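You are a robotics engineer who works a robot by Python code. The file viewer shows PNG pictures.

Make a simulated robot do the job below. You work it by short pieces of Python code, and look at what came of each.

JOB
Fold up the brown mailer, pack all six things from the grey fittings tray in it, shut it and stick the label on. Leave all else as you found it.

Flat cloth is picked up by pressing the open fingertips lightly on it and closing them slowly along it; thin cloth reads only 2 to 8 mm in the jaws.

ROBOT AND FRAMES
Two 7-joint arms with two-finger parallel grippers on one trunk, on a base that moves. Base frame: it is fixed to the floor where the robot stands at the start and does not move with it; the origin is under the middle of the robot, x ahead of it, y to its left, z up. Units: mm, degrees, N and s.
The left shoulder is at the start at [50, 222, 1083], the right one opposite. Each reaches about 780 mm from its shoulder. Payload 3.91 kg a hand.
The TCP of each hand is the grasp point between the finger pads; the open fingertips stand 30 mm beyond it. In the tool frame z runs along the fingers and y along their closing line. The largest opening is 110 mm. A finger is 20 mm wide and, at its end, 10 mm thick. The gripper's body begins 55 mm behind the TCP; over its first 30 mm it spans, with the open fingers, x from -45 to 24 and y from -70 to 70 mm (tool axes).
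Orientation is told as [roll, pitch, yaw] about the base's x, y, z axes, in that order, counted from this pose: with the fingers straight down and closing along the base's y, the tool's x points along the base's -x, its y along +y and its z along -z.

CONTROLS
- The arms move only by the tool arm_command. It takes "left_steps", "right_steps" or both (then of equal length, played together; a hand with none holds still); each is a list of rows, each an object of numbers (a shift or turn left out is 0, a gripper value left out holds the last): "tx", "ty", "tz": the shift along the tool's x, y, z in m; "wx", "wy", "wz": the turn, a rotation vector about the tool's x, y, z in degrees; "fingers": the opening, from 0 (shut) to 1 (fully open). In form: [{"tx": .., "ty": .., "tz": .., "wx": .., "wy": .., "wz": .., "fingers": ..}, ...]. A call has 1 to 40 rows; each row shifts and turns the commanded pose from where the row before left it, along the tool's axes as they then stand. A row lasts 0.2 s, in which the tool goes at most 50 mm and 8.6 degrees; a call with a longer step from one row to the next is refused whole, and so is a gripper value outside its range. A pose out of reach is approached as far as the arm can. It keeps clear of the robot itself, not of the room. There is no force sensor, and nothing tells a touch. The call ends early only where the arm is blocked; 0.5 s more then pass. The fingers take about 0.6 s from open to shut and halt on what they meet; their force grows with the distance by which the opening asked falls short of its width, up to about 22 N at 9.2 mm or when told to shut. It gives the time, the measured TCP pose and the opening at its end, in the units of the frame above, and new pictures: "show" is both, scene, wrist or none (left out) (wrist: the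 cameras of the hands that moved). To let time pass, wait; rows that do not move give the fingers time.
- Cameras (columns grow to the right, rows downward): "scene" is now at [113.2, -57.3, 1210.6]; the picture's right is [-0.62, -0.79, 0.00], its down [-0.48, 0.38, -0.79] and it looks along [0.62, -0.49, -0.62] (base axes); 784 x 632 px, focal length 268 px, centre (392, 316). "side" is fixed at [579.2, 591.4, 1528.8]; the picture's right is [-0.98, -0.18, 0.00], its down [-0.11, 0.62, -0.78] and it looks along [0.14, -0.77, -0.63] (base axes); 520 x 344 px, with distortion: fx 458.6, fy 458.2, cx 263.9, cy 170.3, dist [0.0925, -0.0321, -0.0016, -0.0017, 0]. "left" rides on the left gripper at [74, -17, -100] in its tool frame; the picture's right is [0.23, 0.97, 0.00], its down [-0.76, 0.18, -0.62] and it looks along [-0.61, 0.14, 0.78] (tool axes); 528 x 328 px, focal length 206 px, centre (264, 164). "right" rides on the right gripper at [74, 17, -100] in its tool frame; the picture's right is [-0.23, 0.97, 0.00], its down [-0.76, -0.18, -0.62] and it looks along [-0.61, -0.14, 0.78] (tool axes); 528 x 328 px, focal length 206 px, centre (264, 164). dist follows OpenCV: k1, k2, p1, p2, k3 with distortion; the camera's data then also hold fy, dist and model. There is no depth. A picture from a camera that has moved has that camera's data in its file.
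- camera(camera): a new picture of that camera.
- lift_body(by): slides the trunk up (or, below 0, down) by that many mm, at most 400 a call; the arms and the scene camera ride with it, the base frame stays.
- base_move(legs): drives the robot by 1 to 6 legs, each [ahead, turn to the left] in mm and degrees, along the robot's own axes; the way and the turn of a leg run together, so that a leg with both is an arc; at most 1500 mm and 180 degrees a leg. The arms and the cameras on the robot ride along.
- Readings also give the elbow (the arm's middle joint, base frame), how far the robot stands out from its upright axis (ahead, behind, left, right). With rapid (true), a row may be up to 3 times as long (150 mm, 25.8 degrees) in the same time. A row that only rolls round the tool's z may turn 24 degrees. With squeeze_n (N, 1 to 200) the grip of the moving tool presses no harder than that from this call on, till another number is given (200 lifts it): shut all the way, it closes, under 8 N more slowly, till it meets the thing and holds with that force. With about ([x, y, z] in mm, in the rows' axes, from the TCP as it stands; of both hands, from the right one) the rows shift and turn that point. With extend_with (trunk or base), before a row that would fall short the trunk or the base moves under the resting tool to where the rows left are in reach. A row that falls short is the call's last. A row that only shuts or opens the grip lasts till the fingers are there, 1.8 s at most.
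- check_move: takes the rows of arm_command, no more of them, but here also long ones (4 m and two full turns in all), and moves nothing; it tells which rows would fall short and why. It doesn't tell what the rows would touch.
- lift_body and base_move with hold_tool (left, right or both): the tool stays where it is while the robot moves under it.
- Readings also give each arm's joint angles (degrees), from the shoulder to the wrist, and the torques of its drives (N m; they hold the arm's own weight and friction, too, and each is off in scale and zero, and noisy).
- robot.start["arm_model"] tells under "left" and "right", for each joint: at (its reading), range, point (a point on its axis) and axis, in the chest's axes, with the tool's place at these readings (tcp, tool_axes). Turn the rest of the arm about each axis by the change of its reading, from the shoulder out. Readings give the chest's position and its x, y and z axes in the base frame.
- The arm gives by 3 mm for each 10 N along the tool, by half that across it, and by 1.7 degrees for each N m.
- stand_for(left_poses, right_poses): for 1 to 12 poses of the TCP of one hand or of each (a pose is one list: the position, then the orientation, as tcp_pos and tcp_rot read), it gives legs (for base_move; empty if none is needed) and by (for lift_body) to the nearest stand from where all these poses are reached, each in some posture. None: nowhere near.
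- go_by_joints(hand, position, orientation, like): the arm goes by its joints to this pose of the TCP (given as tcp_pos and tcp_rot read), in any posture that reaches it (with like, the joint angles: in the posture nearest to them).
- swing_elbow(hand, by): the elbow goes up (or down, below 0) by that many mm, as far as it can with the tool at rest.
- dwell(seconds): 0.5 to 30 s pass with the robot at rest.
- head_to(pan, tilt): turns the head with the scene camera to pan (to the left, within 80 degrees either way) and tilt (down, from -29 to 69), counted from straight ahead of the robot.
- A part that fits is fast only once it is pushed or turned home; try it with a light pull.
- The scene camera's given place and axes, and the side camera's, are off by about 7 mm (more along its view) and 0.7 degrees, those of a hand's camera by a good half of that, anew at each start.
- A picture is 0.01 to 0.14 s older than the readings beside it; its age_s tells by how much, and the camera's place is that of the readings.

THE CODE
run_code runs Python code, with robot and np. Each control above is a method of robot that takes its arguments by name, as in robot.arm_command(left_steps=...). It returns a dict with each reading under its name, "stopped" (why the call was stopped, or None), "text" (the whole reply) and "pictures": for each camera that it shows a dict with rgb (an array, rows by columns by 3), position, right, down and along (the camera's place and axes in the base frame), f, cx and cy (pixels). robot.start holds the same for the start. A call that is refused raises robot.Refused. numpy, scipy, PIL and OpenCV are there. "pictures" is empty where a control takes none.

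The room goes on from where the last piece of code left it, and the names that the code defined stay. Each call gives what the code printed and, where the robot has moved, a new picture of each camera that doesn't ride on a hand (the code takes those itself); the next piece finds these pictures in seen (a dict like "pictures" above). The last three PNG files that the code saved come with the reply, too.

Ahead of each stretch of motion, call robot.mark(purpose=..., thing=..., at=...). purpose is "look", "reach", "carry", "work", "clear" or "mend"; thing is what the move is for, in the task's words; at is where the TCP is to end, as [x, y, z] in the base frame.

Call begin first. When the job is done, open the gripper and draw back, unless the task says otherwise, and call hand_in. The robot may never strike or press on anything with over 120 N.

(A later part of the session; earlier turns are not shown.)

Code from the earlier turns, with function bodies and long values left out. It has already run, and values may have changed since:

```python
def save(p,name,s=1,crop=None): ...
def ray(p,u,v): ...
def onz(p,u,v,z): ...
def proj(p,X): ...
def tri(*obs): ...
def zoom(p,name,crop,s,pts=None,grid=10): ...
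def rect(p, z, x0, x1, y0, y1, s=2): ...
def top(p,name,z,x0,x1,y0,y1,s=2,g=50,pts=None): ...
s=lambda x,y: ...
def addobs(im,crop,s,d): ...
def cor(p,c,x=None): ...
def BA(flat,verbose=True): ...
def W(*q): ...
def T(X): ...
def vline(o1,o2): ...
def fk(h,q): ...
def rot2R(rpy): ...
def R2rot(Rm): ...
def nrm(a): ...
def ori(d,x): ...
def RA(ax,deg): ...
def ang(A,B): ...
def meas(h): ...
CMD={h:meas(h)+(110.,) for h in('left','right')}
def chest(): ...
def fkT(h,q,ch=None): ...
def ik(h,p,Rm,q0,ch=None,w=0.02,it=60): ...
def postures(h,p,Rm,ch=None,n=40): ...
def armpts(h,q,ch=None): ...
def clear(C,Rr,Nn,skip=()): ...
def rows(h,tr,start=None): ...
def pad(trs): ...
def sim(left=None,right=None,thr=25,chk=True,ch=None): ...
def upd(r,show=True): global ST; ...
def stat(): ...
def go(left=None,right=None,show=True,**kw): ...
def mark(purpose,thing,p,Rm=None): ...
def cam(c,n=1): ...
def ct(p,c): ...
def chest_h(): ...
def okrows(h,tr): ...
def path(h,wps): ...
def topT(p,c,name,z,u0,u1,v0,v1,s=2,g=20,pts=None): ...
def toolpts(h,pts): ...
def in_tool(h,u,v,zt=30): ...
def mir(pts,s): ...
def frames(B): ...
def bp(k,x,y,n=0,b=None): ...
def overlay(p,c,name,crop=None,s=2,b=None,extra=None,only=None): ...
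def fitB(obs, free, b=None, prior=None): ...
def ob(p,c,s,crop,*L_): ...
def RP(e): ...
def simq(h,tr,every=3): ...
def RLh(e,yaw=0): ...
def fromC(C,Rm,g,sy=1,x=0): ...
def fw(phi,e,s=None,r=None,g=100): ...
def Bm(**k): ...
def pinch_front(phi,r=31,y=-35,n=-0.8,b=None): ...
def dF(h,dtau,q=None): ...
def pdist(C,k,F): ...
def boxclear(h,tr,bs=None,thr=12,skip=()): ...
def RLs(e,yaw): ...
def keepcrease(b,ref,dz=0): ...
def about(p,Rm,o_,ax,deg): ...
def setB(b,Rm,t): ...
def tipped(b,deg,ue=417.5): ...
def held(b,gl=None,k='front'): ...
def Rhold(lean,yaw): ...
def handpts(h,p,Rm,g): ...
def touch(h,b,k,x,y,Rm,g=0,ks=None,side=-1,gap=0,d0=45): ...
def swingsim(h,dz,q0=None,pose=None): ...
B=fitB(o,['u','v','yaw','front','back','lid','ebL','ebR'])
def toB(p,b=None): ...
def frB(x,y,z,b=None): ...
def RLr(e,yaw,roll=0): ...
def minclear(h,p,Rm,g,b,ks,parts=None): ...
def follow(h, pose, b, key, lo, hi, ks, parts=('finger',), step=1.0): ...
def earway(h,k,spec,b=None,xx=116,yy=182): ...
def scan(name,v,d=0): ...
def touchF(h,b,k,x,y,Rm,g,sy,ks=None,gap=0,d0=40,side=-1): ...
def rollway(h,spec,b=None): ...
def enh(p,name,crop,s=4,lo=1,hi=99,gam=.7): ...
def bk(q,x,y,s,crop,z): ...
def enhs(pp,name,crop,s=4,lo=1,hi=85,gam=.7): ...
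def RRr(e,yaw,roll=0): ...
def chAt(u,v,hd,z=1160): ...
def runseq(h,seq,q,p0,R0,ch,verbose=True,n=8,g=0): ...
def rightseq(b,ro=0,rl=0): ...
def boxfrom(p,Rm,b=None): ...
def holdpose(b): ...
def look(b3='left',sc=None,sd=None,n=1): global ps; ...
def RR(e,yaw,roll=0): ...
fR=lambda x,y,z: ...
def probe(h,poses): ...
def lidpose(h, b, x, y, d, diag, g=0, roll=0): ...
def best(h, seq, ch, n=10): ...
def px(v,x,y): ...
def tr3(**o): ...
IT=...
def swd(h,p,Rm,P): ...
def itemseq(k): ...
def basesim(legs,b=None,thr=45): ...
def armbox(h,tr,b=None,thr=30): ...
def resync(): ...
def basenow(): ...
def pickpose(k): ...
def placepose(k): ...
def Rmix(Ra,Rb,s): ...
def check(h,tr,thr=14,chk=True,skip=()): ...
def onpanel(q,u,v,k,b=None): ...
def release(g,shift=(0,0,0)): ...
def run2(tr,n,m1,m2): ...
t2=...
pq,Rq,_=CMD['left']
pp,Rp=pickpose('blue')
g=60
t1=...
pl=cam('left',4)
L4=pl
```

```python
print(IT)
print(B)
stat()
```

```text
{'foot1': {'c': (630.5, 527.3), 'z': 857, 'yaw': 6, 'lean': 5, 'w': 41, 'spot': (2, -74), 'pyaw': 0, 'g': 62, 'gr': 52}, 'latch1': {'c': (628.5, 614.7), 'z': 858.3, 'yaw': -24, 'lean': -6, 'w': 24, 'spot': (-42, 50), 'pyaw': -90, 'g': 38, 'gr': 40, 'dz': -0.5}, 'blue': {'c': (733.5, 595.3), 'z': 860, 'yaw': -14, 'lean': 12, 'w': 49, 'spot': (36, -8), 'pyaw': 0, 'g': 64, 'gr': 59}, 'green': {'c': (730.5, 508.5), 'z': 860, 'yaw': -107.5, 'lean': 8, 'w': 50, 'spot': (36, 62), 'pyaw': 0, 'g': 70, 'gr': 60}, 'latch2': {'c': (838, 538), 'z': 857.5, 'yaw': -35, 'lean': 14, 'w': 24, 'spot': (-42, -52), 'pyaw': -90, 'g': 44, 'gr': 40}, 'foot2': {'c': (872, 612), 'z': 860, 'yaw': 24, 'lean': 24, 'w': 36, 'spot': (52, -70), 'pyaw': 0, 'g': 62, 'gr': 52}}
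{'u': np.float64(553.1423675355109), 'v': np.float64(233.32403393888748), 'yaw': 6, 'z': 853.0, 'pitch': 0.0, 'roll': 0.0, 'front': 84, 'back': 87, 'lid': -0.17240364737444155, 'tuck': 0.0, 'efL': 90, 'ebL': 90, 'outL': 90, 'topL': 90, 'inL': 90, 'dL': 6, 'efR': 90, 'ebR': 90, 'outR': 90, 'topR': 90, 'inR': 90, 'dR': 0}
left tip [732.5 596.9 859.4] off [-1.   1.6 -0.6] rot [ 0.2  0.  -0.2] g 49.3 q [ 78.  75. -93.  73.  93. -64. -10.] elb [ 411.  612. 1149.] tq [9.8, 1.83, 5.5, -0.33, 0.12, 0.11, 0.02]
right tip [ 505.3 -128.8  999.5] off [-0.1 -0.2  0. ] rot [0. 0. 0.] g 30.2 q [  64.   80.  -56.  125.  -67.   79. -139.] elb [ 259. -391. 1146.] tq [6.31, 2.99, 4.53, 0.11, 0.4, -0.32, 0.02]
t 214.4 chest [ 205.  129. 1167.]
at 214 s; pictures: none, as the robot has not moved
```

```python
look('left')
p,Rp=pickpose('blue');pq,Rq=placepose('blue');print(CMD['left'][0],CMD['left'][2],pq)
g=CMD['left'][2]
tr=path('left',[(.5,p+[-3,0,38],Rp,g),(1.1,np.array([560,510,945.]),Rmix(Rp,Rq,.4),g),(.8,frB(-20,135,100),Rmix(Rp,Rq,.8),g),(.8,frB(28,10,100),Rq,g),(.6,pq+[0,0,30],Rq,g),(.6,pq,Rq,g)])
check('left',tr);simq('left',tr)
```

```text
{'scene': (261, 184, 591, 484), 'side': (147, 64, 447, 344)}
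[733.5 595.3 860. ] 0.0 [589.78 229.13 860.  ]
left vs box {}
left arm vs box {}
n 22 near {('left', 'IK'): (23, 12), ('left', 'table', 'finger'): (np.float64(8.9), 21)} hands (np.float64(267.7), 'body', 'finger', 18)
left q [ 77.  44. -96. 126.  62. -85.  97.] elbow [ 523.  510. 1115.] max step 47 2.2
left hand would fall short: row 11, 12, 13 (row 11: joint 4 at its end (1 is at the shoulder); short by 26.0 mm and 1.0 degrees; another posture of the arm reaches the last pose; with extend_with the robot looks for a place from which the rows are in reach)
0 [733. 595. 873.] [ 80.  75. -92.  74.  93. -66.  -9.] elb [ 407.  614. 1149.] 0.0
3 [702. 586. 915.] [ 84.  83. -91.  86.  90. -72.  -3.] elb [ 372.  628. 1161.] 0.0
6 [585. 532. 940.] [ 86. 103. -89. 121.  86. -76.  18.] elb [ 270.  642. 1170.] 0.0
9 [532. 443. 951.] [ 87. 102. -87. 142.  81. -81.  46.] elb [ 276.  642. 1170.] 0.0
12 [528. 330. 953.] [ 87.  74. -87. 144.  78. -90.  84.] elb [ 417.  609. 1163.] 22.6
15 [580. 246. 953.] [ 88.  49. -87. 132.  78. -93.  96.] elb [ 515.  529. 1160.] 0.0
18 [590. 229. 890.] [ 81.  45. -93. 127.  67. -87.  97.] elb [ 525.  511. 1129.] 0.0
21 [590. 229. 860.] [ 77.  44. -96. 126.  62. -85.  97.] elb [ 523.  510. 1115.] 0.0
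at 214 s; pictures: scene, side, a.png, b.png, c.png
```

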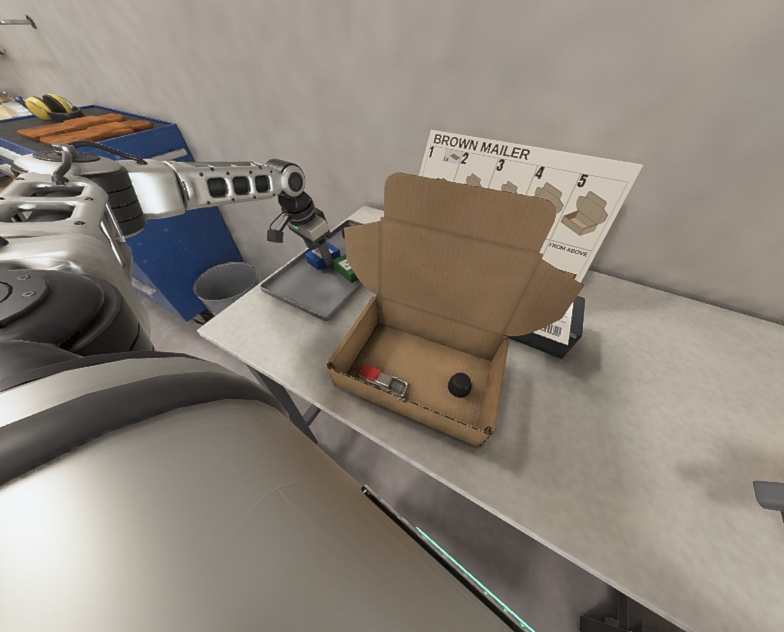

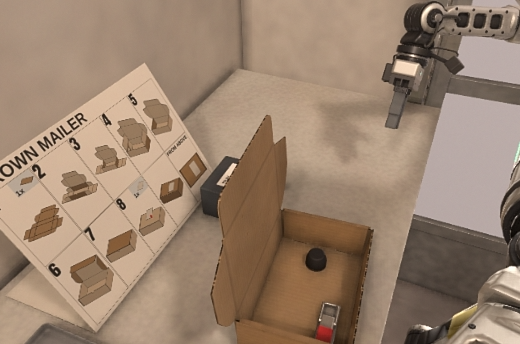

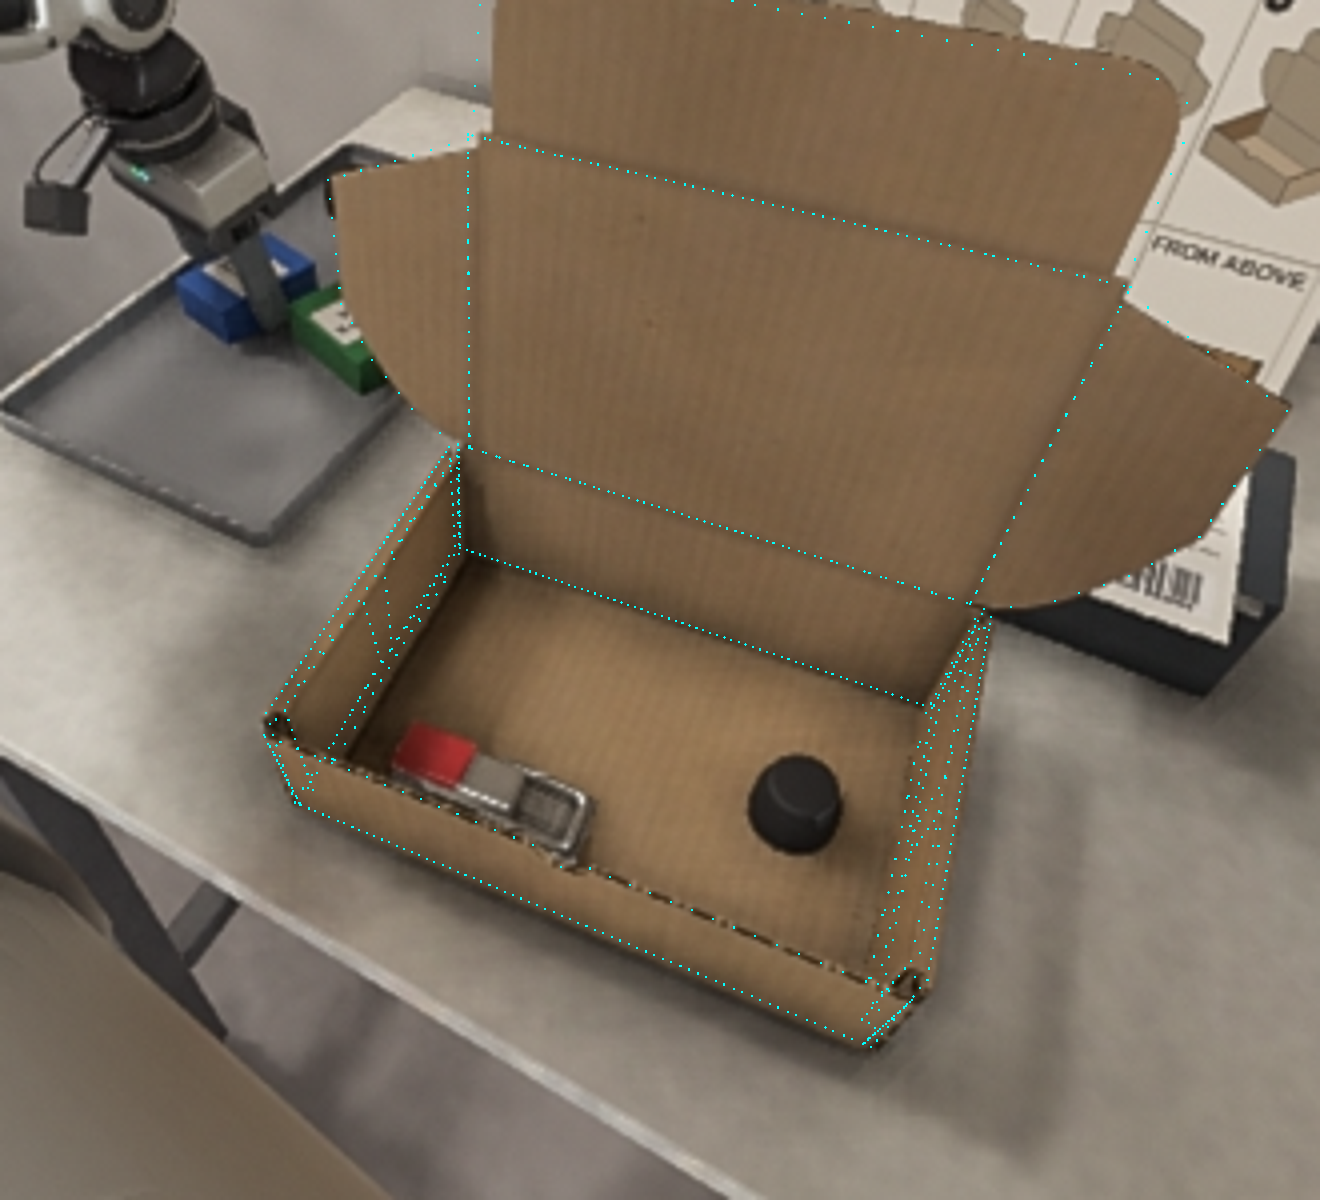

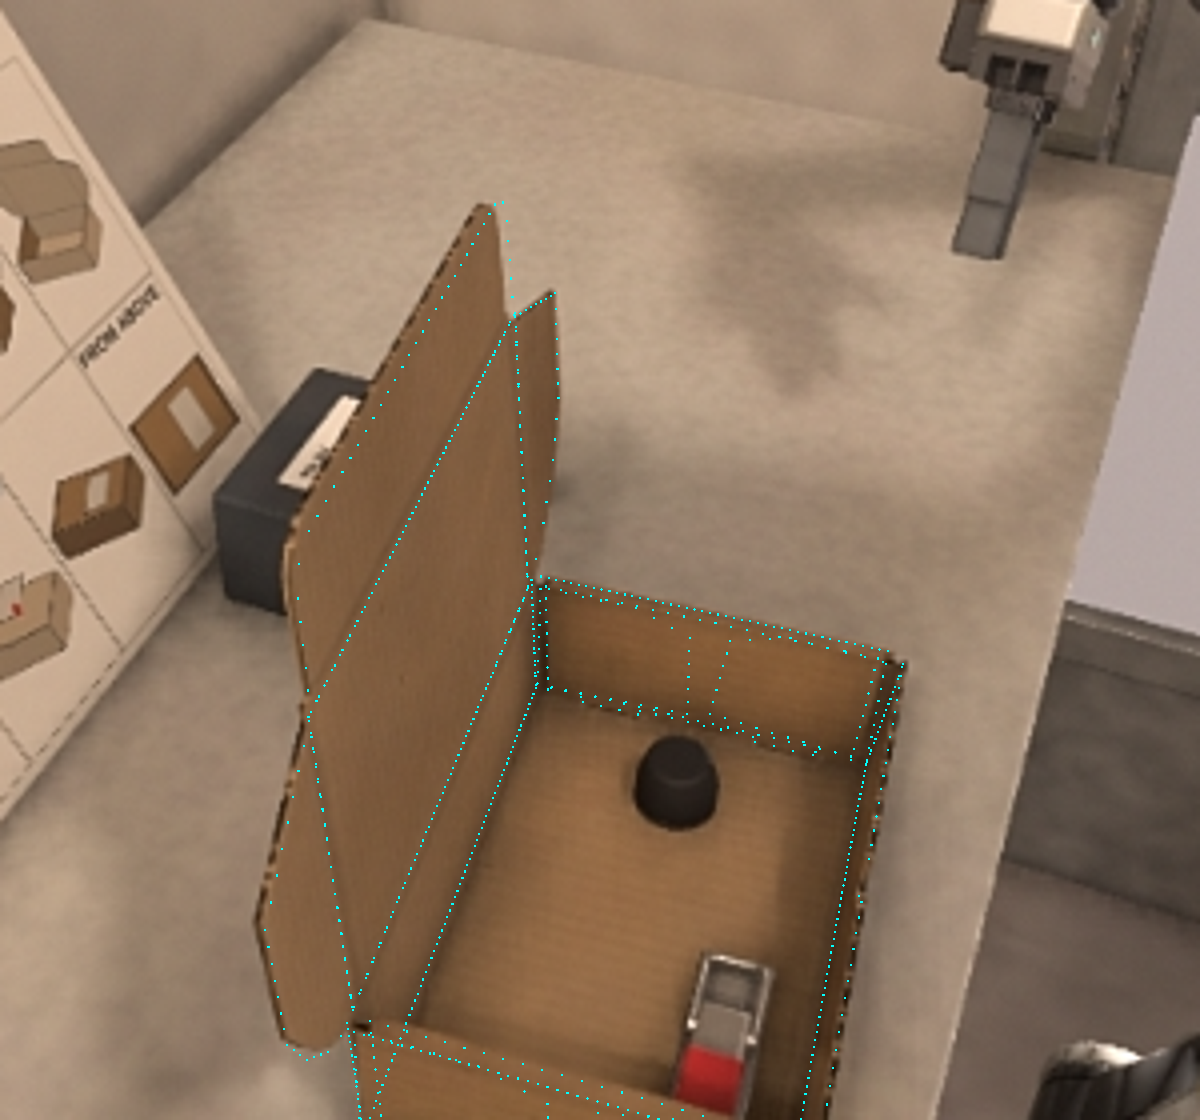

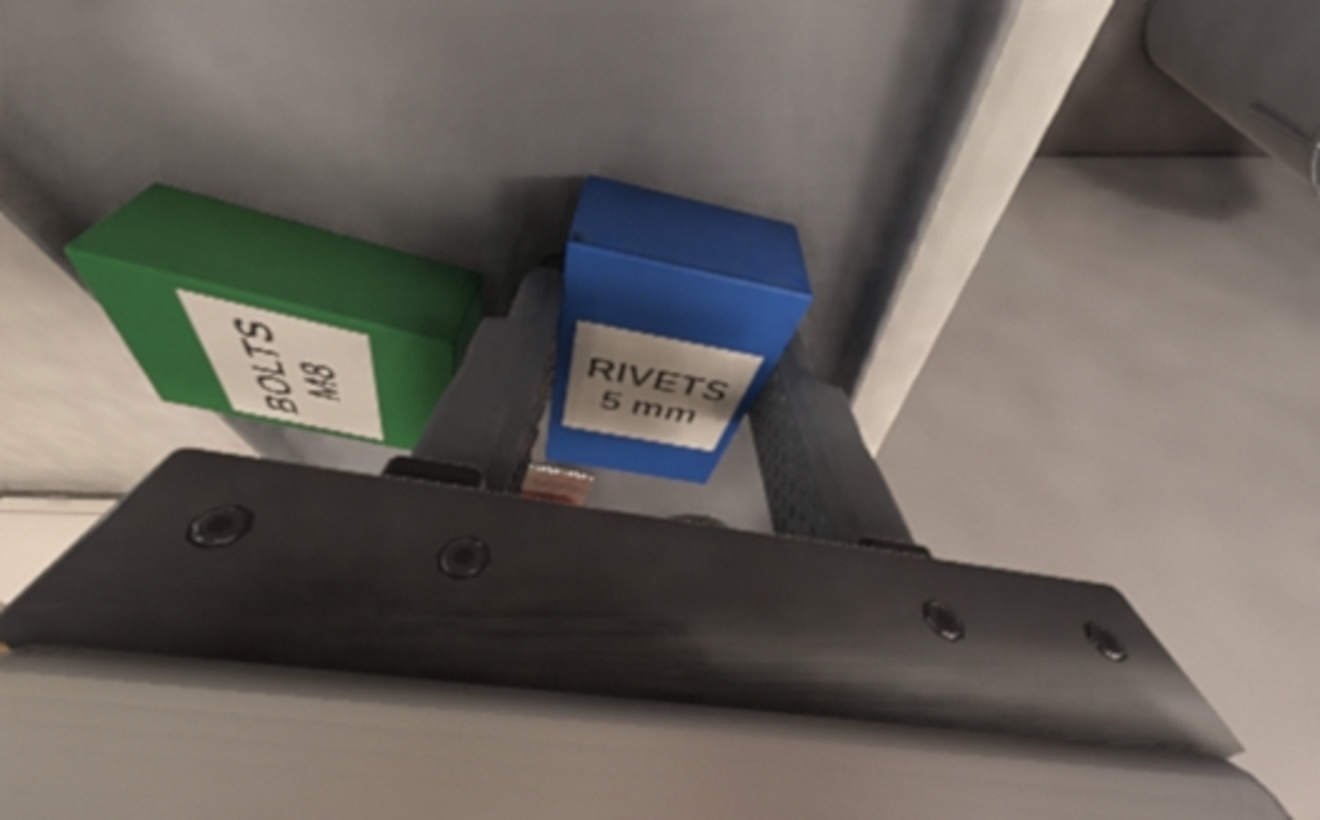

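```python
tr=path('left',[(.5,p+[-3,0,38],Rp,g),(1.0,np.array([578,505,940.]),Rhold(10,-6),g),(.7,frB(14,140,96),Rhold(7,2),g),(.8,frB(34,12,92),Rhold(11,6),g),(.5,pq+[0,0,28],Rq,g),(.6,pq,Rq,g)])
check('left',tr);simq('left',tr,2)
for a in tr: print(toB(a[0]).round(0),end=' ')
```

```text
left vs box {}
left arm vs box {}
n 21 near {('left', 'table', 'finger'): (np.float64(8.9), 20)} hands (np.float64(267.7), 'body', 'finger', 17)
left q [ 78.  44. -97. 126.  62. -84.  97.] elbow [ 524.  509. 1116.] max step 47 2.7
every row is in reach
0 [733. 595. 872.] [ 80.  75. -92.  74.  93. -66.  -9.] elb [ 407.  614. 1149.] 0.0
2 [727. 594. 903.] [ 83.  78. -91.  78.  92. -70.  -8.] elb [ 397.  619. 1157.] 0.0
4 [665. 568. 923.] [ 85.  89. -90.  98.  88. -73.   5.] elb [ 341.  636. 1165.] 0.0
6 [591. 522. 937.] [ 86. 100. -89. 120.  85. -77.  21.] elb [ 287.  642. 1169.] 0.0
8 [564. 462. 945.] [ 87.  97. -88. 131.  84. -82.  39.] elb [ 303.  641. 1168.] 0.0
10 [553. 383. 949.] [ 87.  83. -87. 138.  84. -87.  64.] elb [ 373.  628. 1165.] 0.0
12 [564. 312. 948.] [ 87.  65. -87. 137.  81. -90.  82.] elb [ 454.  587. 1161.] 0.0
14 [584. 254. 946.] [ 87.  51. -88. 131.  78. -91.  93.] elb [ 509.  536. 1158.] 0.0
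16 [589. 232. 910.] [ 83.  46. -92. 128.  70. -89.  96.] elb [ 524.  515. 1140.] 0.0
18 [590. 229. 874.] [ 79.  45. -95. 127.  64. -86.  97.] elb [ 525.  510. 1123.] 0.0
20 [590. 229. 860.] [ 78.  44. -97. 126.  62. -84.  97.] elb [ 524.  509. 1116.] 0.0
[217. 341.  19.] [215. 341.  37.] [211. 341.  50.] [186. 334.  60.] [146. 321.  70.] [103. 304.  78.] [ 68. 283.  84.] [ 49. 260.  88.] [ 35. 227.  92.] [ 23. 188.  94.] [ 15. 149.  96.] [ 14. 114.  96.] [19. 77. 95.] [27. 42. 94.] [33. 18. 93.] [35.  5. 84.] [36. -5. 57.] [36. -8. 34.] [36. -8. 21.] [36. -8. 11.] [36. -8.  7.]
at 214 s; pictures: scene, side
```

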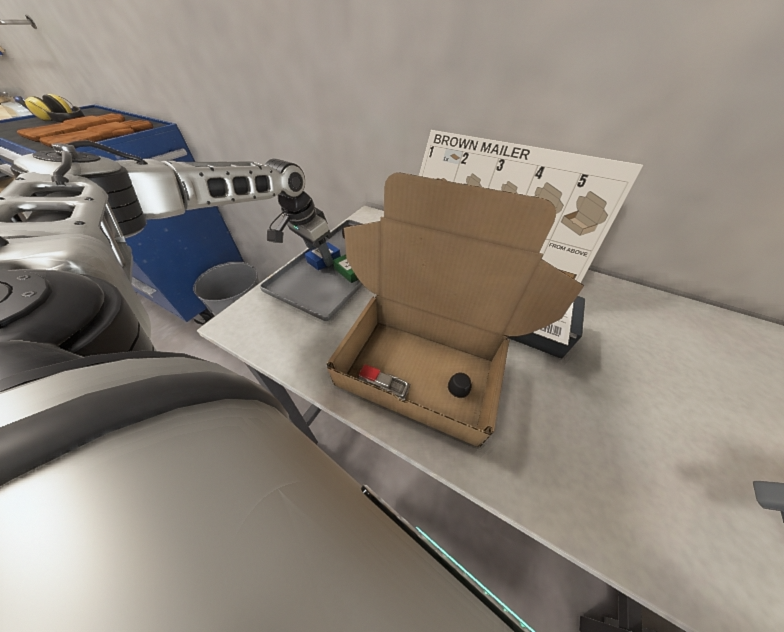

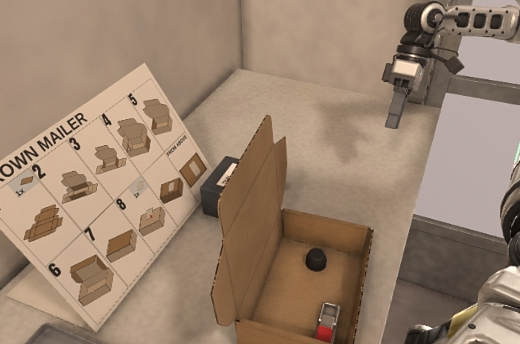

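```python
tr=path('left',[(.5,p+[-3,0,38],Rp,g),(1.0,np.array([578,505,942.]),Rhold(10,-6),g),(.7,frB(15,140,100),Rhold(7,2),g),(.8,frB(34,12,93),Rhold(11,6),g),(.5,pq+[0,0,28],Rq,g),(.6,pq,Rq,g)])
t=robot.check_move(left_steps=rows('left',tr))['text'];print(t)
if 'every row' in t:
    mark('carry','blue carton from the fittings tray',tr);go(tr);look('left')
```

```text
every row is in reach
left tip [587.1 229.3 860.1] off [-2.7  0.2  0.1] rot [-0.3  0.3  0.1] g 49.3 q [ 80.  44. -99. 126.  63. -82.  98.] elb [ 527.  508. 1128.] tq [11.14, 1.08, 4.85, 1.63, -0.21, -0.02, 0.01]
right tip [ 505.3 -128.8  999.5] off [-0.1 -0.2  0. ] rot [0. 0. 0.] g 30.2 q [  64.   80.  -56.  125.  -67.   79. -139.] elb [ 259. -391. 1146.] tq [6.25, 3.27, 4.53, 0.07, 0.4, -0.34, 0.02]
t 218.9 chest [ 204.  129. 1167.]
{'scene': (261, 184, 591, 484), 'side': (147, 64, 447, 344)}
at 219 s; pictures: scene, side, a.png, b.png, c.png
```

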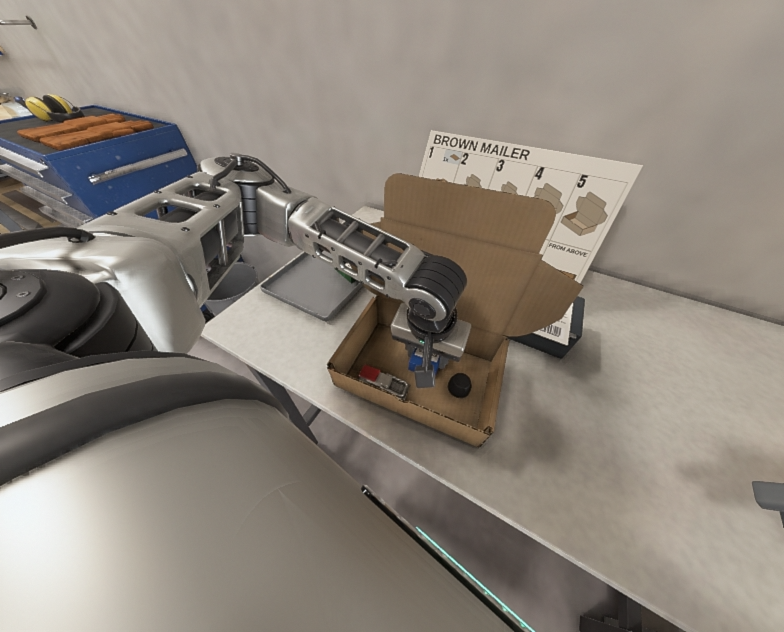

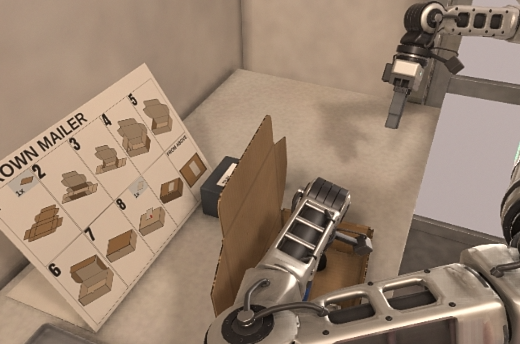

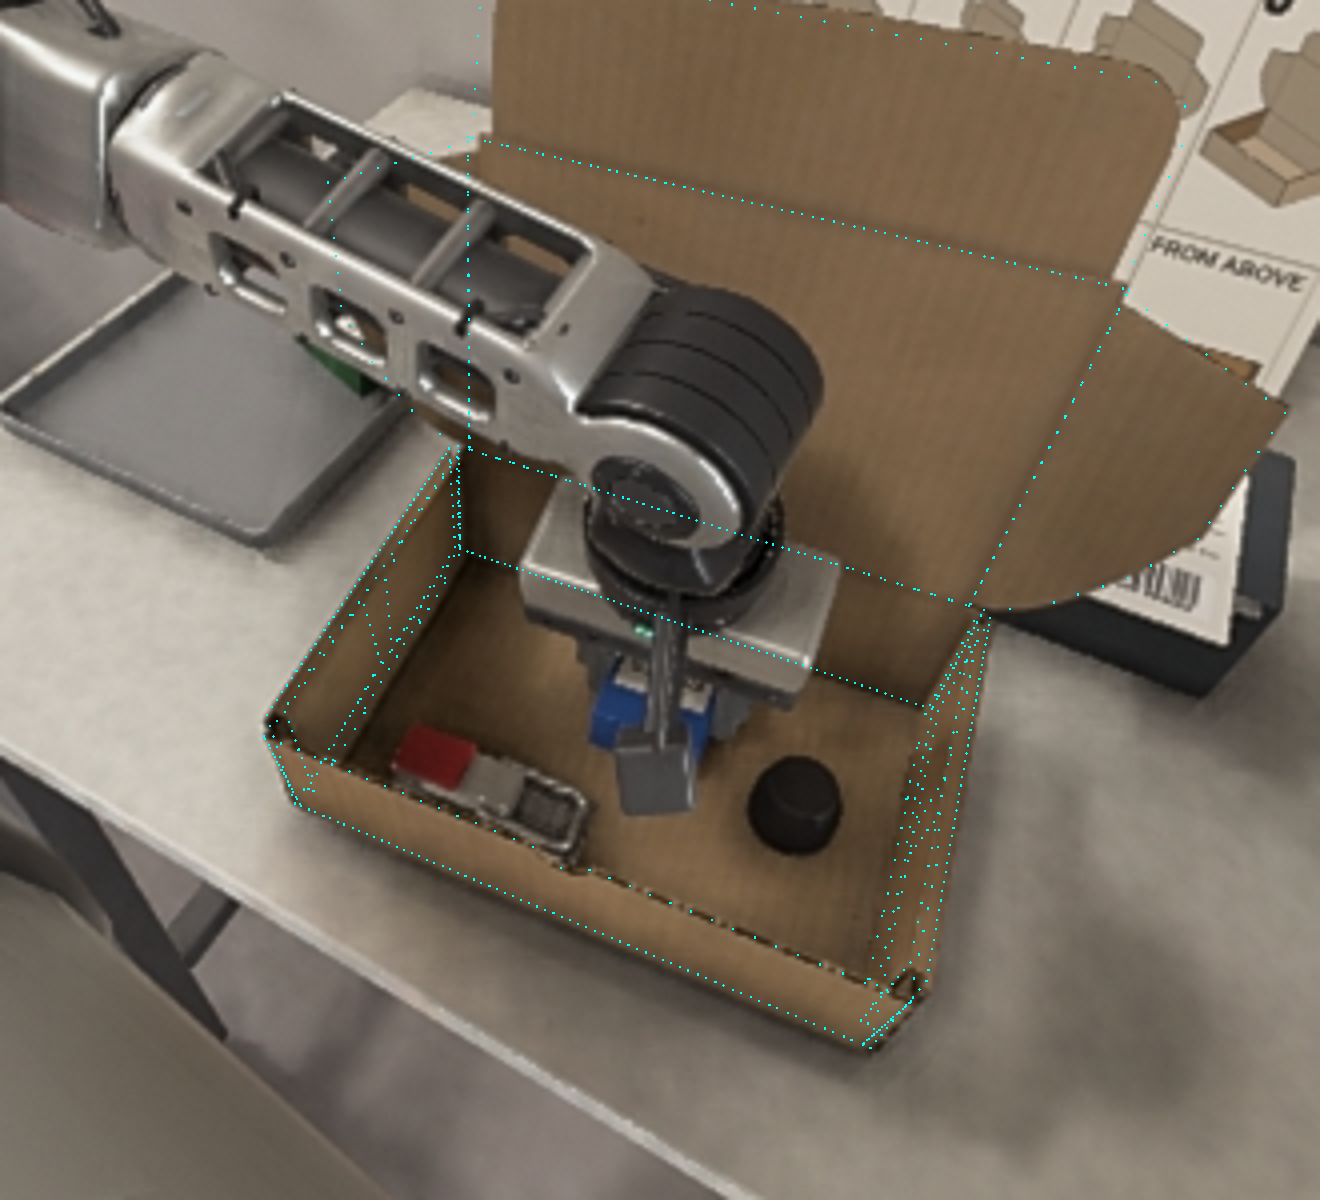

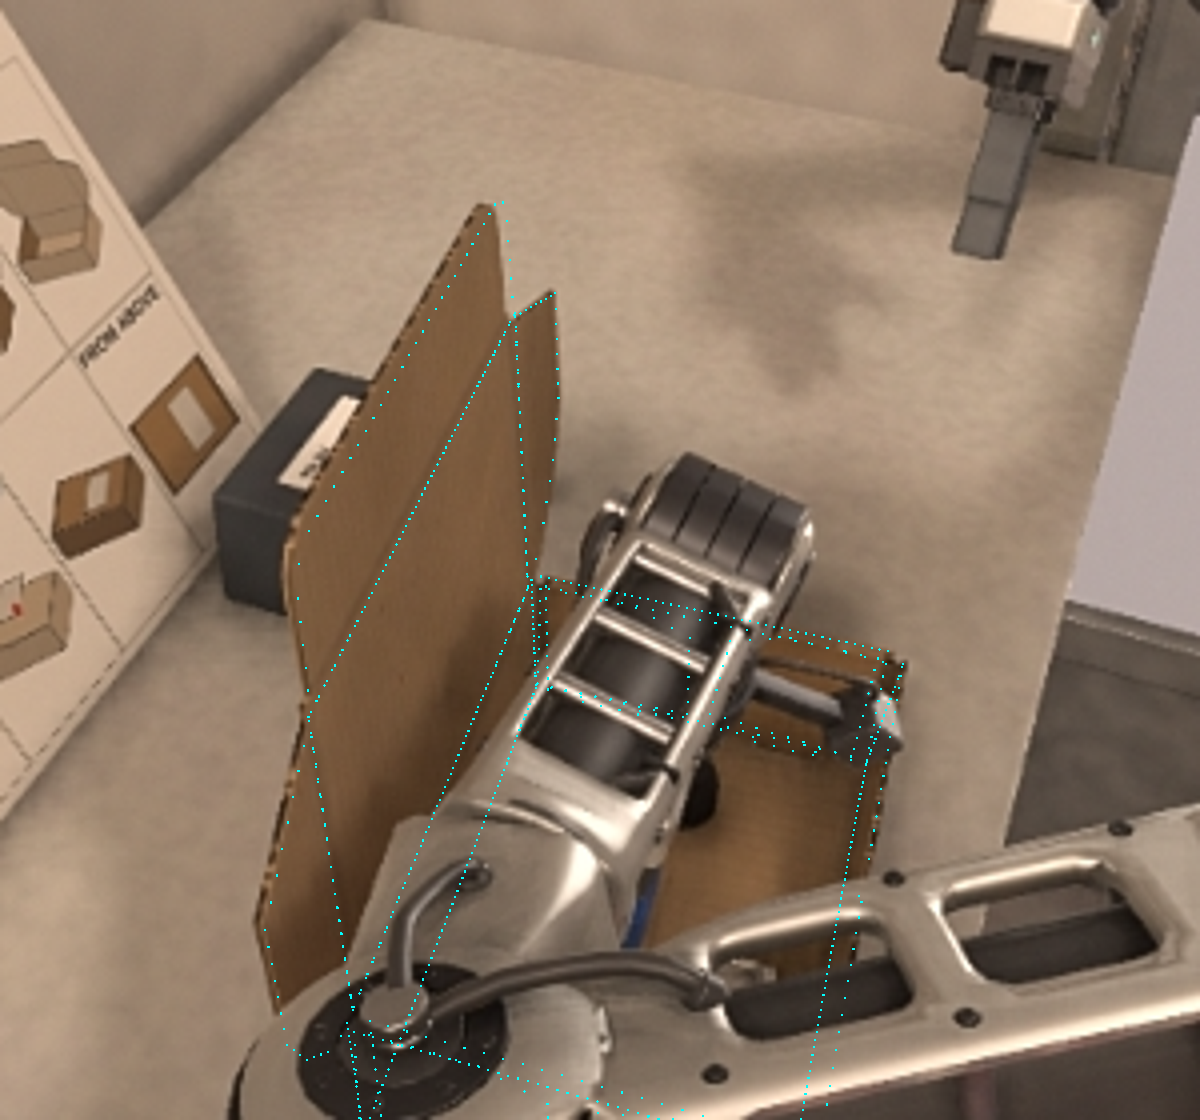

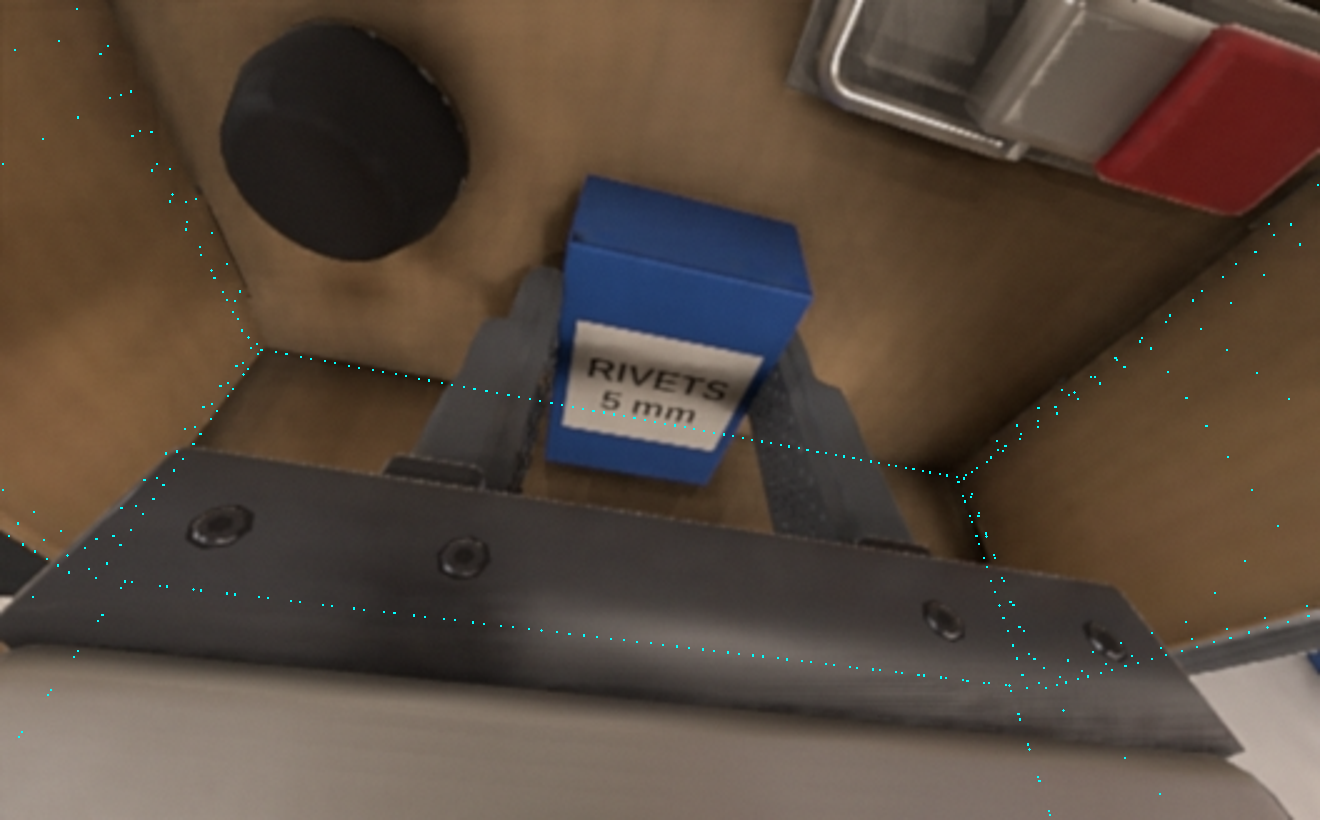

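```python
q4=ct(L4,'left')
f=lambda x,y,z:onz(q4,x/2.5-.5,y/2.5-.5,z)
print('bottom nr',f(157,184,853.5).round(1),'bottom nl',f(484,277,853.5).round(1))
for z in(879,881.5,884):
    P=[f(66,249,z),f(452,343,z),f(162,400,z)];print(z,[a.round(1) for a in P],np.linalg.norm(P[1]-P[0]).round(1),np.linalg.norm(P[2]-P[0]).round(1),((P[1]+P[2])/2).round(1),np.degrees(np.arctan2(*(P[0]-P[1])[1::-1])).round(1),np.degrees(np.arctan2(*(P[2]-P[0])[1::-1])).round(1))
```

```text
bottom nr [696.4 479.5 853.5] bottom nl [721.5 550.8 853.5]
879 [array([697.5, 476.7, 879. ]), array([722. , 549.7, 879. ]), array([745.5, 459.6, 879. ])] 77.0 51.0 [733.8 504.6 879. ] -108.6 -19.6
881.5 [array([695.8, 480.3, 881.5]), array([719.7, 551.2, 881.5]), array([742.5, 463.6, 881.5])] 74.8 49.6 [731.1 507.4 881.5] -108.6 -19.6
884 [array([694.2, 483.9, 884. ]), array([717.3, 552.7, 884. ]), array([739.5, 467.7, 884. ])] 72.7 48.1 [728.4 510.2 884. ] -108.6 -19.6
at 219 s; pictures: none, as the robot has not moved
```

```python
IT['green'].update(c=(731.1,507.4),yaw=-108.6,spot=(37,64))
p,Rp=pickpose('green');p0,R0_,_=CMD['left']
def trg():
    return path('left',[(.2,p0+[-.5,0,0],R0_,58),(.3,p0+[-1.5,0,1],R0_,58),(.6,frB(31,-2,70),Rhold(11,6),58),(.35,frB(26,45,96),Rhold(9,4),60),(.45,frB(15,140,99),Rhold(7,-2),64),(.7,np.array([590,495,942.]),Rhold(7,-42),70),(1.0,p+[-6,3,52],Rhold(8,-103),70),(.35,p+[0,0,30],Rp,70),(.6,p,Rp,70)])
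tr=trg();check('left',tr);simq('left',tr,2)
for a in tr: print(toB(a[0]).round(0),end=' ')
```

```text
left slowed 1.76
left vs box {}
left arm vs box {}
n 41 near {('left', 'table', 'finger'): (np.float64(8.9), 1), ('left', 'tray', 'finger'): (np.float64(5.8), 40)} hands (np.float64(268.5), 'body', 'finger', 5)
left q [ 81.  63. -94.  68.  99. -78. -98.] elbow [ 462.  579. 1142.] max step 26 8.2
every row is in reach
0 [590. 229. 860.] [ 80.  44. -99. 126.  63. -83.  98.] elb [ 526.  508. 1125.] 0.0
2 [589. 229. 860.] [ 80.  44. -99. 126.  63. -83.  98.] elb [ 526.  508. 1125.] 0.0
4 [588. 229. 862.] [ 80.  44. -99. 126.  63. -83.  98.] elb [ 526.  509. 1126.] 0.0
6 [587. 230. 883.] [ 83.  45. -97. 127.  67. -85.  98.] elb [ 526.  511. 1136.] 0.0
8 [585. 233. 912.] [ 86.  46. -95. 129.  72. -87.  97.] elb [ 524.  516. 1150.] 0.0
10 [582. 244. 934.] [ 89.  49. -92. 130.  77. -89.  95.] elb [ 516.  527. 1161.] 0.0
12 [575. 280. 949.] [ 91.  57. -91. 134.  81. -89.  87.] elb [ 486.  561. 1168.] 0.0
14 [563. 323. 951.] [ 91.  68. -90. 137.  83. -88.  77.] elb [ 440.  596. 1169.] 0.0
16 [553. 372. 952.] [ 91.  80. -90. 138.  85. -87.  63.] elb [ 384.  624. 1168.] 0.0
18 [558. 418. 951.] [ 91.  90. -90. 134.  86. -85.  42.] elb [ 338.  637. 1167.] 0.0
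20 [570. 464. 947.] [ 91.  95. -91. 127.  88. -83.  15.] elb [ 310.  641. 1166.] 0.0
22 [586. 493. 943.] [ 90.  95. -91. 119.  90. -82.  -8.] elb [ 309.  641. 1166.] 0.0
24 [609. 500. 938.] [ 90.  91. -92. 112.  92. -82. -25.] elb [ 329.  638. 1166.] 0.0
26 [645. 505. 933.] [ 89.  84. -92. 102.  95. -82. -45.] elb [ 364.  630. 1165.] 0.0
28 [684. 508. 926.] [ 89.  76. -93.  89.  97. -83. -66.] elb [ 404.  615. 1164.] 0.0
30 [714. 510. 919.] [ 88.  69. -93.  78.  98. -84. -83.] elb [ 437.  598. 1161.] 0.0
32 [727. 510. 909.] [ 87.  66. -93.  73.  99. -84. -92.] elb [ 451.  588. 1157.] 0.0
34 [731. 508. 894.] [ 85.  64. -93.  70.  99. -83. -96.] elb [ 458.  583. 1153.] 0.0
36 [731. 507. 880.] [ 84.  64. -94.  70.  99. -81. -97.] elb [ 460.  581. 1148.] 0.0
38 [731. 507. 867.] [ 82.  63. -94.  69.  99. -79. -97.] elb [ 462.  580. 1144.] 0.0
40 [731. 507. 860.] [ 81.  63. -94.  68.  99. -78. -98.] elb [ 462.  579. 1142.] 0.0
[36. -8.  7.] [35. -8.  7.] [35. -8.  7.] [35. -8.  8.] [34. -8.  9.] [34. -7. 17.] [33. -7. 30.] [33. -5. 45.] [32. -4. 59.] [31. -2. 71.] [30.  7. 81.] [28. 25. 91.] [26. 44. 96.] [23. 64. 97.] [19. 89. 98.] [ 15. 114.  99.] [ 15. 137.  99.] [ 18. 160.  99.] [ 24. 183.  98.] [ 32. 207.  96.] [ 41. 228.  94.] [ 51. 244.  92.] [ 60. 255.  90.] [ 70. 258.  88.] [ 83. 259.  85.] [100. 260.  83.] [120. 260.  80.] [139. 260.  77.] [159. 260.  73.] [176. 259.  70.] [189. 258.  66.] [198. 258.  61.] [202. 257.  56.] [204. 256.  49.] [205. 254.  41.] [206. 254.  34.] [206. 254.  27.] [206. 254.  20.] [206. 254.  14.] [206. 254.   9.] [206. 254.   7.]
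at 219 s; pictures: scene, side
```

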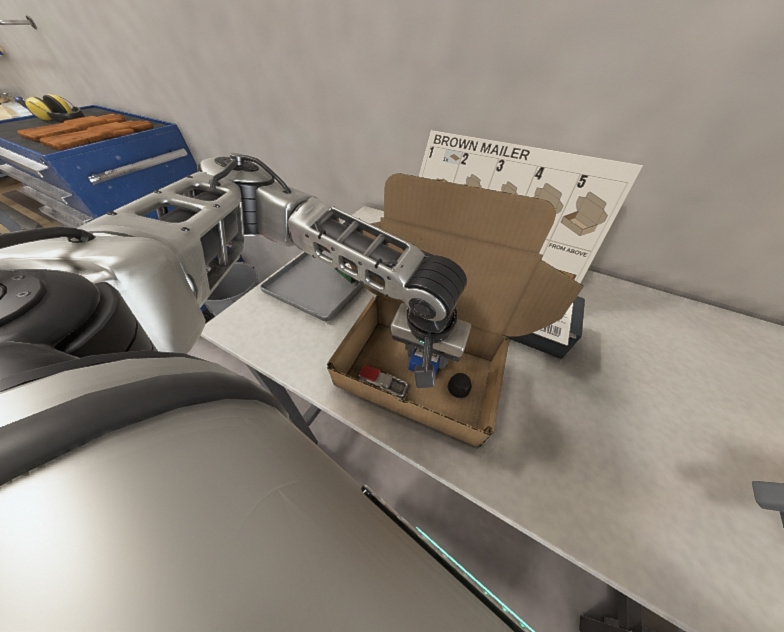

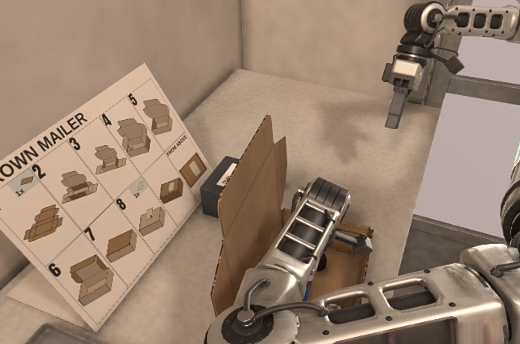

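```python
IT['green'].update(yaw=71.4,lean=8)
p,Rp=pickpose('green');pq,Rq=placepose('green')
def trg():
    return path('left',[(.2,p0+[-.5,0,0],R0_,58),(.3,p0+[-1.5,0,1],R0_,58),(.6,frB(31,-2,70),Rhold(11,6),58),(.35,frB(26,45,96),Rhold(9,7),60),(.5,frB(15,140,99),Rhold(7,12),64),(.8,np.array([590,510,942.]),Rhold(5,34),70),(1.0,p+[-6,6,52],Rhold(6,68),70),(.35,p+[0,0,30],Rp,70),(.6,p,Rp,70)])
tr=trg();check('left',tr,thr=30);simq('left',tr,2)
for a in tr: print(toB(a[0]).round(0),end=' ')
```

```text
left vs box {('lid', 'body'): (26.3, 10), ('inL', 'finger'): (28.8, 8), ('outL', 'finger'): (26.1, 8), ('dL', 'body'): (0.9, 11), ('dL', 'cam'): (-9.6, 16)}
left arm vs box {}
n 24 near {('left', 'table', 'finger'): (np.float64(8.9), 0), ('left', 'tray', 'finger'): (np.float64(5.8), 23)} hands (np.float64(268.7), 'body', 'finger', 3)
left q [ 82.  63. -96.  82.  80. -78.  99.] elbow [ 460.  581. 1144.] max step 44 7.9
every row is in reach
0 [589. 229. 860.] [ 80.  44. -99. 126.  63. -83.  98.] elb [ 526.  508. 1125.] 0.0
2 [588. 229. 864.] [ 81.  44. -99. 126.  63. -83.  98.] elb [ 526.  509. 1127.] 0.0
4 [585. 233. 910.] [ 86.  46. -95. 129.  72. -87.  97.] elb [ 524.  515. 1149.] 0.0
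6 [577. 268. 946.] [ 90.  54. -91. 133.  80. -90.  92.] elb [ 497.  549. 1167.] 0.0
8 [559. 338. 952.] [ 91.  71. -90. 138.  83. -89.  83.] elb [ 428.  603. 1169.] 0.0
10 [557. 416. 951.] [ 91.  87. -90. 135.  85. -88.  71.] elb [ 352.  634. 1167.] 0.0
12 [576. 494. 946.] [ 91.  94. -91. 124.  85. -87.  64.] elb [ 315.  640. 1166.] 0.0
14 [610. 511. 938.] [ 90.  89. -92. 115.  84. -87.  73.] elb [ 341.  636. 1166.] 0.0
16 [677. 513. 928.] [ 89.  77. -92.  98.  84. -86.  85.] elb [ 402.  616. 1164.] 0.0
18 [724. 513. 913.] [ 87.  67. -93.  84.  84. -85.  92.] elb [ 446.  592. 1160.] 0.0
20 [731. 507. 889.] [ 85.  64. -95.  83.  81. -82.  98.] elb [ 457.  584. 1153.] 0.0
22 [731. 507. 866.] [ 83.  64. -95.  82.  80. -79.  99.] elb [ 459.  582. 1146.] 0.0
23 [731. 507. 860.] [ 82.  63. -96.  82.  80. -78.  99.] elb [ 460.  581. 1144.] 0.0
[36. -8.  7.] [35. -8.  7.] [34. -8. 11.] [33. -7. 31.] [32. -4. 57.] [30.  2. 77.] [27. 32. 93.] [23. 65. 97.] [ 16. 104.  99.] [ 15. 141.  99.] [ 23. 181.  98.] [ 35. 223.  96.] [ 50. 257.  93.] [ 65. 271.  89.] [ 86. 270.  85.] [117. 268.  81.] [152. 265.  75.] [182. 262.  68.] [199. 261.  60.] [204. 257.  49.] [206. 254.  36.] [206. 254.  24.] [206. 254.  13.] [206. 254.   7.]
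at 219 s; pictures: scene, side
```

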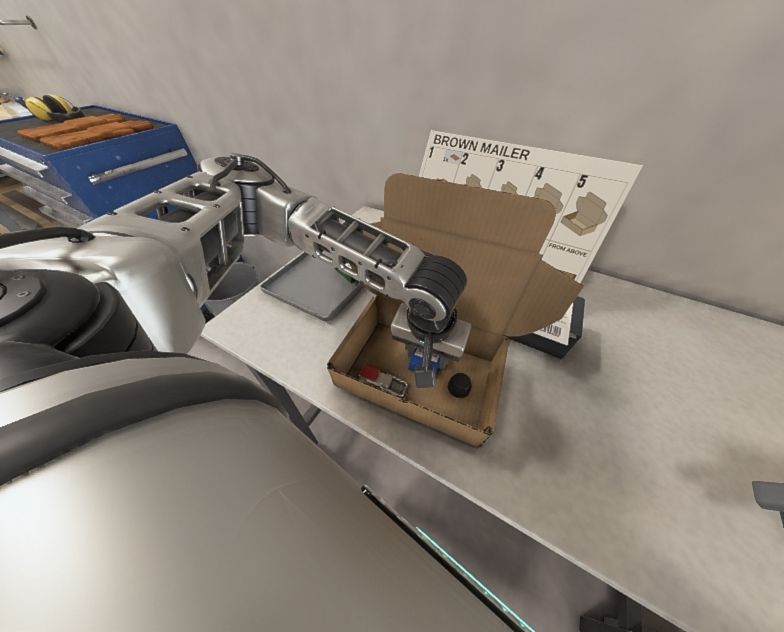

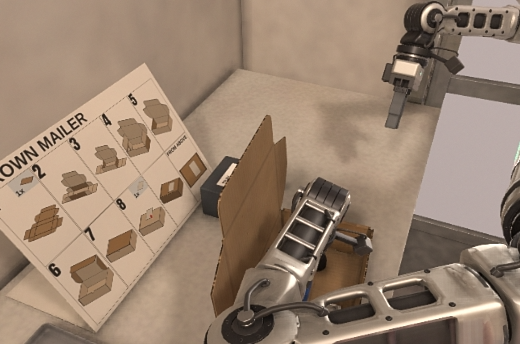

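```python
IT['green'].update(yaw=-108.6,lean=8)
p,Rp=pickpose('green');pq,Rq=placepose('green')
def trg():
    return path('left',[(.2,p0+[-.5,0,0],R0_,58),(.3,p0+[-1.5,0,1],R0_,58),(.6,frB(31,-2,70),Rhold(11,6),58),(.35,frB(24,45,96),Rhold(9,3),60),(.55,frB(10,140,99),Rhold(7,-9),64),(1.0,np.array([590,500,942.]),Rhold(7,-46),70),(1.4,p+[-8,3,54],Rhold(8,-99),70),(.45,p+[0,0,31],Rp,70),(.6,p,Rp,70)])
tr=trg();check('left',tr,thr=30)
```

```text
left vs box {('lid', 'body'): (27.7, 0), ('outL', 'finger'): (24.1, 10), ('inL', 'finger'): (24.7, 10), ('dL', 'body'): (29.4, 10)}
left arm vs box {}
n 28 near {('left', 'table', 'finger'): (np.float64(8.9), 0), ('left', 'tray', 'finger'): (np.float64(5.8), 27)} hands (np.float64(268.6), 'body', 'finger', 3)
left q [ 81.  63. -95.  68.  99. -78. -98.] elbow [ 462.  579. 1142.] max step 36 8.2
every row is in reach
at 219 s; pictures: scene, side
```

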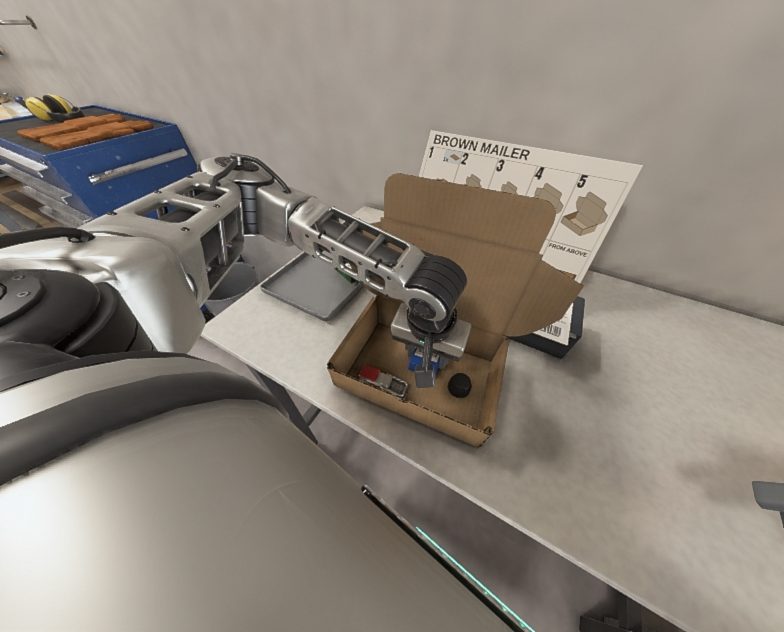

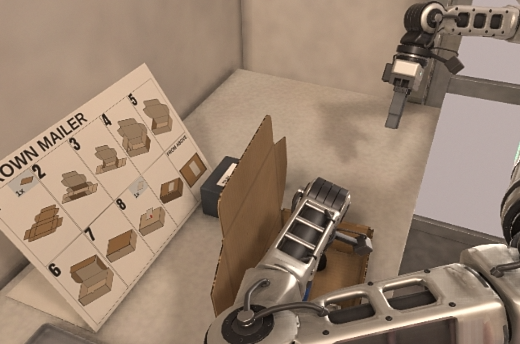

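```python
def letgo(h,g,thing):
    p_,R_,_=CMD[h];mark('clear',thing,p_,R_);go(**{h:[(p_,R_,g)]},show=False)
letgo('left',58,'blue carton')
tr=path('left',[(.7,frB(31,-3,68),Rhold(11,6),58),(.35,frB(24,45,96),Rhold(9,3),60),(.55,frB(10,140,99),Rhold(7,-9),64),(1.0,np.array([590,500,942.]),Rhold(7,-46),70),(1.4,p+[-8,3,54],Rhold(8,-99),70),(.45,p+[0,0,31],Rp,70),(.6,p,Rp,70)])
print([toB(a[0]).round(0) for a in tr[:5]])
mark('reach','green carton in the fittings tray',tr);go(tr)
L5=cam('left',2);save(zoom(L5['rgb'],None,2.5),'c.png') if 0 else None
look('left')
```

```text
[array([36., -8., 18.]), array([34., -7., 37.]), array([32., -5., 57.]), array([30.,  2., 75.]), array([26., 32., 93.])]
left tip [731.7 506.7 858.1] off [ 0.6 -0.7 -1.9] rot [-0.2  0.3 -0. ] g 69.6 q [ 80.  63. -92.  68.  98. -79. -98.] elb [ 464.  579. 1140.] tq [12.25, 2.13, 4.99, 0.38, 0.11, -0.01, 0.12]
right tip [ 505.3 -128.8  999.5] off [-0.1 -0.2  0. ] rot [0. 0. 0.] g 30.2 q [  66.   80.  -58.  125.  -67.   79. -139.] elb [ 259. -395. 1150.] tq [6.33, 2.63, 4.52, 0.08, 0.41, -0.33, 0.03]
t 225.1 chest [ 205.  128. 1166.]
{'scene': (261, 184, 591, 484), 'side': (147, 64, 447, 344)}
at 225 s; pictures: scene, side, a.png, b.png, c.png
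```

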